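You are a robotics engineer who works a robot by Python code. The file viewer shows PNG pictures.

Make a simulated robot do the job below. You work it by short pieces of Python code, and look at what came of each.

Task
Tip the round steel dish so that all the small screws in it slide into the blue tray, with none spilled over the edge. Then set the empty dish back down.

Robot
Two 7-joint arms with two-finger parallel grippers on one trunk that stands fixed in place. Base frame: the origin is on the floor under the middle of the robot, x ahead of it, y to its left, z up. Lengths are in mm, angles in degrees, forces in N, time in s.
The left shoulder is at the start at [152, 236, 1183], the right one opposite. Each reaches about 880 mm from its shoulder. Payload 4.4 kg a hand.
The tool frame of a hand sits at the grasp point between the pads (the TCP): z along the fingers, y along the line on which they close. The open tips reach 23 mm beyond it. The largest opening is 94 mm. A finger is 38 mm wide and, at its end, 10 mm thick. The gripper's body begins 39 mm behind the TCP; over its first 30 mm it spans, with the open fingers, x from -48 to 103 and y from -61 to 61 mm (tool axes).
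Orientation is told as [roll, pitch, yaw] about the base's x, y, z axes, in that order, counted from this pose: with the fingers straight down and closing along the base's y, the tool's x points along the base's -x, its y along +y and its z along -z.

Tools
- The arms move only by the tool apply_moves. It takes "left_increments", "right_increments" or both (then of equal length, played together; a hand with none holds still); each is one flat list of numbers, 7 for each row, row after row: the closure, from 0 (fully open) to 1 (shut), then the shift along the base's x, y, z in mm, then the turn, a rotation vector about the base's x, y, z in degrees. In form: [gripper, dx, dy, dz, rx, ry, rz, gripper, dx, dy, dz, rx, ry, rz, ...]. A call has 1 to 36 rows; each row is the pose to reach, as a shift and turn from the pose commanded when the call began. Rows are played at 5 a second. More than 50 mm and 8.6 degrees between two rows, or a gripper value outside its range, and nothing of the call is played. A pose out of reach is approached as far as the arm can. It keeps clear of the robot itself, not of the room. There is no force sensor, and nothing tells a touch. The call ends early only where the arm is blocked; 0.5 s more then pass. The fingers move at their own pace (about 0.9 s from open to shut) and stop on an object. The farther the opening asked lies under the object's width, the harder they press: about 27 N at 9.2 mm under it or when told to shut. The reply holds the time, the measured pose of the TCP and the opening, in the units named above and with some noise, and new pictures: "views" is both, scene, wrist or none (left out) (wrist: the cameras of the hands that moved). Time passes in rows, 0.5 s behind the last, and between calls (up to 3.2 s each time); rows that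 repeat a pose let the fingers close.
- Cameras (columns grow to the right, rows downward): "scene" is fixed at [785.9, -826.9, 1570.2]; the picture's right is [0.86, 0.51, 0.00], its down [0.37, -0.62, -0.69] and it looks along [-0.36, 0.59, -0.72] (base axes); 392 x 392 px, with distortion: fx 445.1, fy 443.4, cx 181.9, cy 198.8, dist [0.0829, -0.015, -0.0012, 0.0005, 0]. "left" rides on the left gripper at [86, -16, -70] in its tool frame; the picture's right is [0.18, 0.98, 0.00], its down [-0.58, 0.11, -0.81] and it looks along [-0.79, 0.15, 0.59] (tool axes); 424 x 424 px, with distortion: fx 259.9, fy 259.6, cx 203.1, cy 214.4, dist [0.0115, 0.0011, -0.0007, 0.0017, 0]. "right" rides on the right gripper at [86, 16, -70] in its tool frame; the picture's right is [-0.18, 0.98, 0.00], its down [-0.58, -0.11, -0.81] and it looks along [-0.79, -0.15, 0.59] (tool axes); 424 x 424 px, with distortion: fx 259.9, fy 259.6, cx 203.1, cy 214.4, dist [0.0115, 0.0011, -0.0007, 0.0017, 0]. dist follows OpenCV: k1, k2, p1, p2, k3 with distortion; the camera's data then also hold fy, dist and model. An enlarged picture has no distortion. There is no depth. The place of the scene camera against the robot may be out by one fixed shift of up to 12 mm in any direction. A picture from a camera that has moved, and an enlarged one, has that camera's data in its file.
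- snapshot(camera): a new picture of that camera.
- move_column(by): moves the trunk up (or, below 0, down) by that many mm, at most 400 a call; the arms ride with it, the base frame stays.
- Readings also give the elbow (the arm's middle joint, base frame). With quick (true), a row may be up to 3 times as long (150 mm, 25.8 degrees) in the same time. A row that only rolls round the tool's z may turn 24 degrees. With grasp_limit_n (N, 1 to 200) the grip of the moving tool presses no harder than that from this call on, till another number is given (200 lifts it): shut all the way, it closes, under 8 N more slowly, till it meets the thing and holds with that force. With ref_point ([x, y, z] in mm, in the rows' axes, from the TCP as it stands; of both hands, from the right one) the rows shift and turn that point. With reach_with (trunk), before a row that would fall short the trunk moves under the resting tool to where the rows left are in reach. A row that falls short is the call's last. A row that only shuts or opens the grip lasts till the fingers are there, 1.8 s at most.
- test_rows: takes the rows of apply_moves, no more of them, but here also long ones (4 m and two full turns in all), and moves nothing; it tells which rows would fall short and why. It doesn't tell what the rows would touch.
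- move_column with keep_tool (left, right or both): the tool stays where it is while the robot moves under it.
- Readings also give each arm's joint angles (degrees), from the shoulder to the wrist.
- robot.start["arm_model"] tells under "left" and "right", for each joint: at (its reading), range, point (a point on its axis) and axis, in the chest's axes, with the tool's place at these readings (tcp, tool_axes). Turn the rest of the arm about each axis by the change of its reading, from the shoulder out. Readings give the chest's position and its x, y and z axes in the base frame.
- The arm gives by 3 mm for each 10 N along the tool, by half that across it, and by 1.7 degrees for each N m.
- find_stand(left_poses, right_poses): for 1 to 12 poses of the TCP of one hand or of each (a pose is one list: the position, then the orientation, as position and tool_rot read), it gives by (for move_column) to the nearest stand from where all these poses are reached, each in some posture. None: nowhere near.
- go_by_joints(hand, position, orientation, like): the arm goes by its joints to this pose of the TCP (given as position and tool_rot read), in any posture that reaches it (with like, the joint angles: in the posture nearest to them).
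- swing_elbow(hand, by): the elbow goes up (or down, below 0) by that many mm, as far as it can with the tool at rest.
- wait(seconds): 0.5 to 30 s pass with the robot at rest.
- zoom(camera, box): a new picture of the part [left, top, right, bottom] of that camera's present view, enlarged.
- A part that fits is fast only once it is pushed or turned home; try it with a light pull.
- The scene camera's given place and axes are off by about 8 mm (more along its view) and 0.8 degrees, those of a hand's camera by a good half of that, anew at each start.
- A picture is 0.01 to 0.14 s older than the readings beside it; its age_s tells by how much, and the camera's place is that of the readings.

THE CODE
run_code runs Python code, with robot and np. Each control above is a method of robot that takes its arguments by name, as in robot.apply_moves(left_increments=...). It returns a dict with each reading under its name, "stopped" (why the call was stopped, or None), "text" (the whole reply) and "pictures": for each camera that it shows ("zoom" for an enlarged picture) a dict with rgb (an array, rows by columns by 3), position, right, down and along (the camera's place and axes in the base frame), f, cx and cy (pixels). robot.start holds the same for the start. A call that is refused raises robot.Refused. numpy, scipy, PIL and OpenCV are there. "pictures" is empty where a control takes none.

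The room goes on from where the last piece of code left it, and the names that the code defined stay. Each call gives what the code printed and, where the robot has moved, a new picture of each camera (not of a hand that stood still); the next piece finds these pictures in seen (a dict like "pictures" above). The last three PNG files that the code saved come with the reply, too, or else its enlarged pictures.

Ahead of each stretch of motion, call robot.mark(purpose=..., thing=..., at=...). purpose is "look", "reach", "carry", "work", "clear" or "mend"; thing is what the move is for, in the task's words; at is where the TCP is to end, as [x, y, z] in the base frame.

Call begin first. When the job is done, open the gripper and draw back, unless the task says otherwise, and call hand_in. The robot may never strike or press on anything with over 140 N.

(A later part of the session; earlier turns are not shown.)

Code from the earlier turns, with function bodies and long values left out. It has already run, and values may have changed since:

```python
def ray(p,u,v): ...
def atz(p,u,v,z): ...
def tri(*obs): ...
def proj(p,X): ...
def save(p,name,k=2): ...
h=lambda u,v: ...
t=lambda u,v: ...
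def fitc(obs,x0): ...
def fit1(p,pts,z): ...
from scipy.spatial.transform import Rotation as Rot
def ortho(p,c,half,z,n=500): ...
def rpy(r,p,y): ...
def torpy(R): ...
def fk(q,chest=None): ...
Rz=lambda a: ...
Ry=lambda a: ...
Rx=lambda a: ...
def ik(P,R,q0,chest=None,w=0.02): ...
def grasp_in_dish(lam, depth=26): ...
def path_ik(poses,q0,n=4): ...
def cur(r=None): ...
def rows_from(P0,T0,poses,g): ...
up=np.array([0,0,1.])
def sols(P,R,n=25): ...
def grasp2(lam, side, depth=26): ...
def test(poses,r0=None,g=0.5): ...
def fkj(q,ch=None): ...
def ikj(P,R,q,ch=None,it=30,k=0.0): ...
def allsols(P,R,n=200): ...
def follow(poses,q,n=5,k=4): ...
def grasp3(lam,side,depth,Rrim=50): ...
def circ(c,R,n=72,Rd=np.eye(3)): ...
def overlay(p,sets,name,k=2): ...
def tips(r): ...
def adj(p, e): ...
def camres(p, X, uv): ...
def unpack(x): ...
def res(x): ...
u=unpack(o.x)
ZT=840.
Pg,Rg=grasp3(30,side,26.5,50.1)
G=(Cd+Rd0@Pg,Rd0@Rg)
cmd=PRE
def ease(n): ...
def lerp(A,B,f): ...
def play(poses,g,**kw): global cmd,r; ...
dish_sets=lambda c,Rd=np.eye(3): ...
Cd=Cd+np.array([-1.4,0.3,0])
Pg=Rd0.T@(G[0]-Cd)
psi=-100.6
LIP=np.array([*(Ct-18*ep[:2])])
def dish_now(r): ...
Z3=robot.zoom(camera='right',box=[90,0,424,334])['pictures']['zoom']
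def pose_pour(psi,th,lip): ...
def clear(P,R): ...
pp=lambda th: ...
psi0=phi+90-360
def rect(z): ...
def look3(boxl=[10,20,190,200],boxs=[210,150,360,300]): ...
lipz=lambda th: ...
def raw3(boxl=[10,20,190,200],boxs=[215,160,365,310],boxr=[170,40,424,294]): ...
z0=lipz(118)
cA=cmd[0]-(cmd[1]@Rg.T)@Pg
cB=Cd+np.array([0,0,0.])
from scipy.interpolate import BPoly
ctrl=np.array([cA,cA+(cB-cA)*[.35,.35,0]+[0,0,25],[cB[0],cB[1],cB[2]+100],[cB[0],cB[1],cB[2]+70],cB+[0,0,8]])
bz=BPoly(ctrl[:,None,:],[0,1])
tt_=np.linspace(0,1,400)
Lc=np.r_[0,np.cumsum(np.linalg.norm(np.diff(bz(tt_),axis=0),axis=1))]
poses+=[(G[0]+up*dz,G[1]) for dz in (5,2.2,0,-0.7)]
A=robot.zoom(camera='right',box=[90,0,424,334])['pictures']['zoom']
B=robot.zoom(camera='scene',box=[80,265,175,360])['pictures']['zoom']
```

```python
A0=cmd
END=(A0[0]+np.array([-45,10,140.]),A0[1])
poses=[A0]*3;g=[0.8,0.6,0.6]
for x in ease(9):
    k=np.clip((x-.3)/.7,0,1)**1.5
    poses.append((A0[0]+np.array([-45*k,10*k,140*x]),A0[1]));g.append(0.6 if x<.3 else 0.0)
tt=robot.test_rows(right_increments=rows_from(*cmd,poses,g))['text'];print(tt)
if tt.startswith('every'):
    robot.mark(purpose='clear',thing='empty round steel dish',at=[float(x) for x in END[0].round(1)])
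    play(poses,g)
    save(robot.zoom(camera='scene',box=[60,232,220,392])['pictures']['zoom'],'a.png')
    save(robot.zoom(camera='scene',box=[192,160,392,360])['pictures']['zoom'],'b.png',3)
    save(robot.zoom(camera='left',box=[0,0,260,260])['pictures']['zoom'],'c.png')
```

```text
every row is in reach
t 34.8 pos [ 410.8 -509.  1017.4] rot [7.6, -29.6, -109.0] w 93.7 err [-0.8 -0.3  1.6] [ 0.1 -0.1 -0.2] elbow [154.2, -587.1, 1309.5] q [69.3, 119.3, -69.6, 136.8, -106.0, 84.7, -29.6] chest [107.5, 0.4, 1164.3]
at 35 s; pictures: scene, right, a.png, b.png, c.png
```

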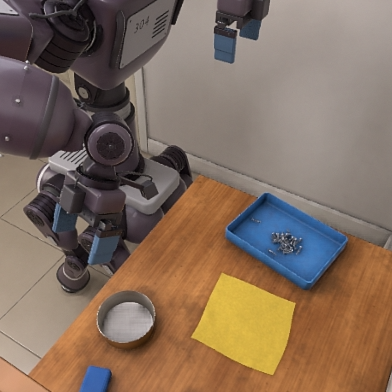

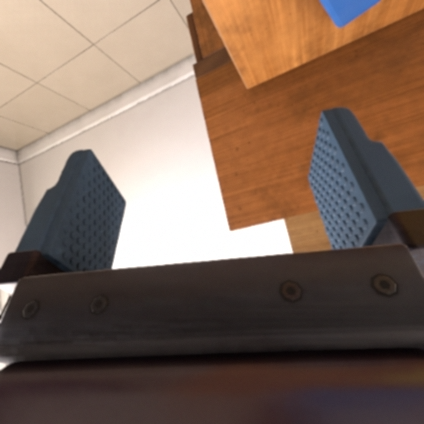

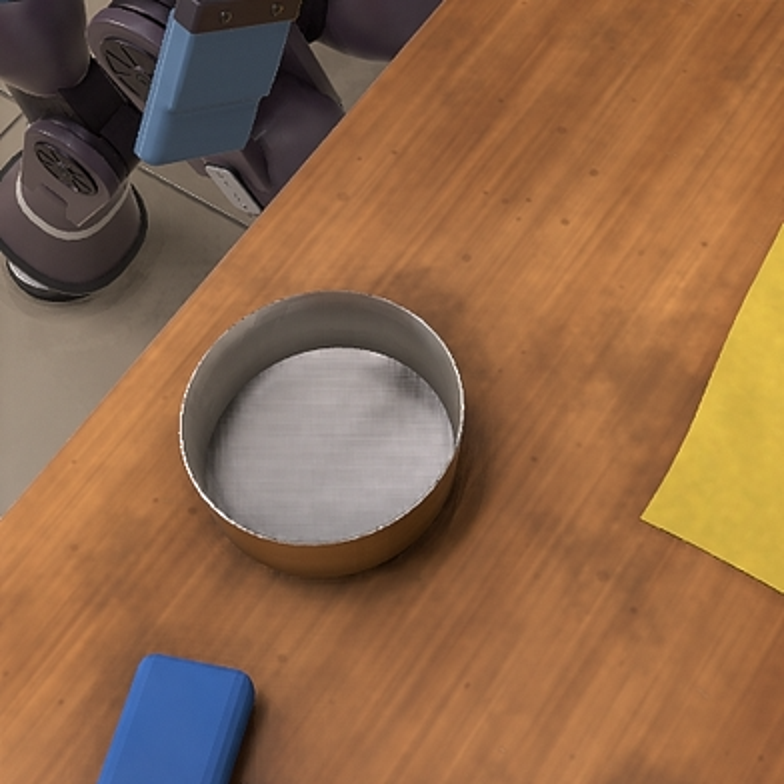

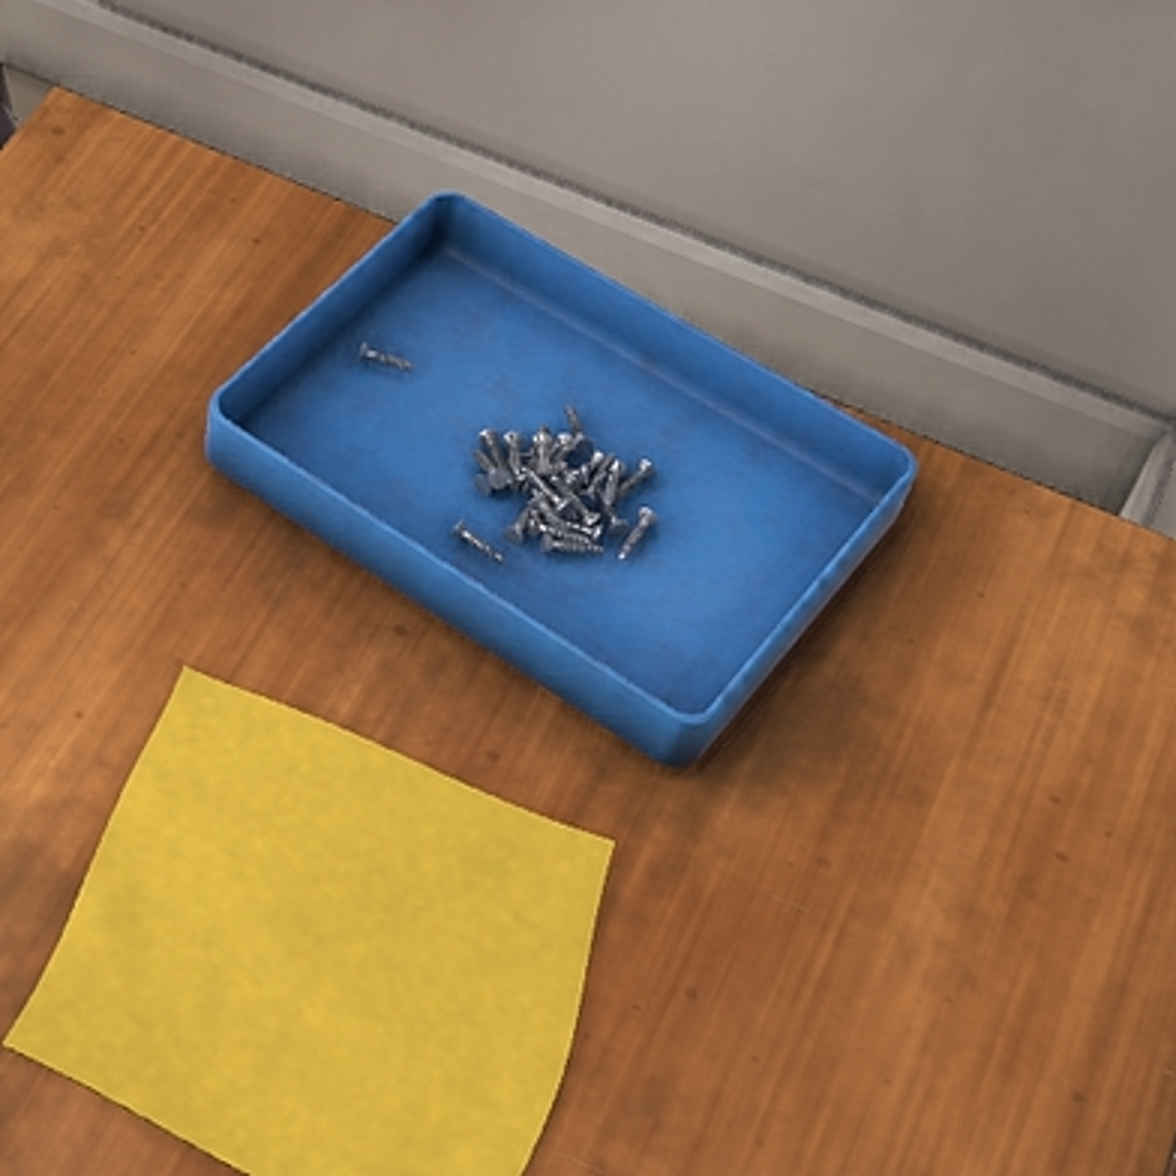

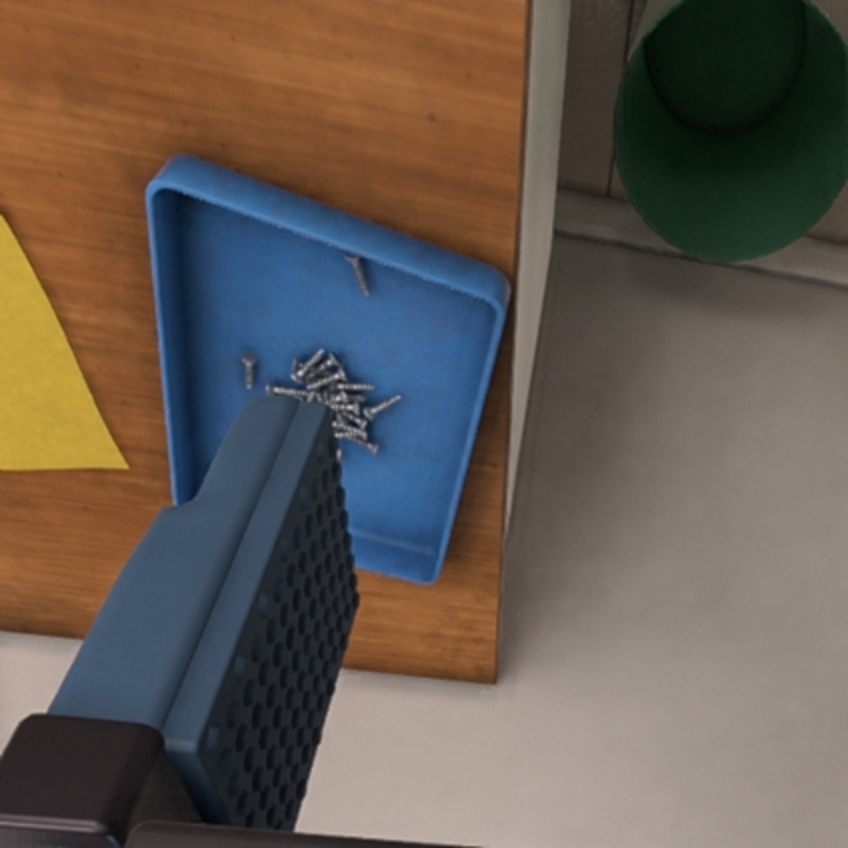

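Request:
hand_in()

```text
Handed in.
```

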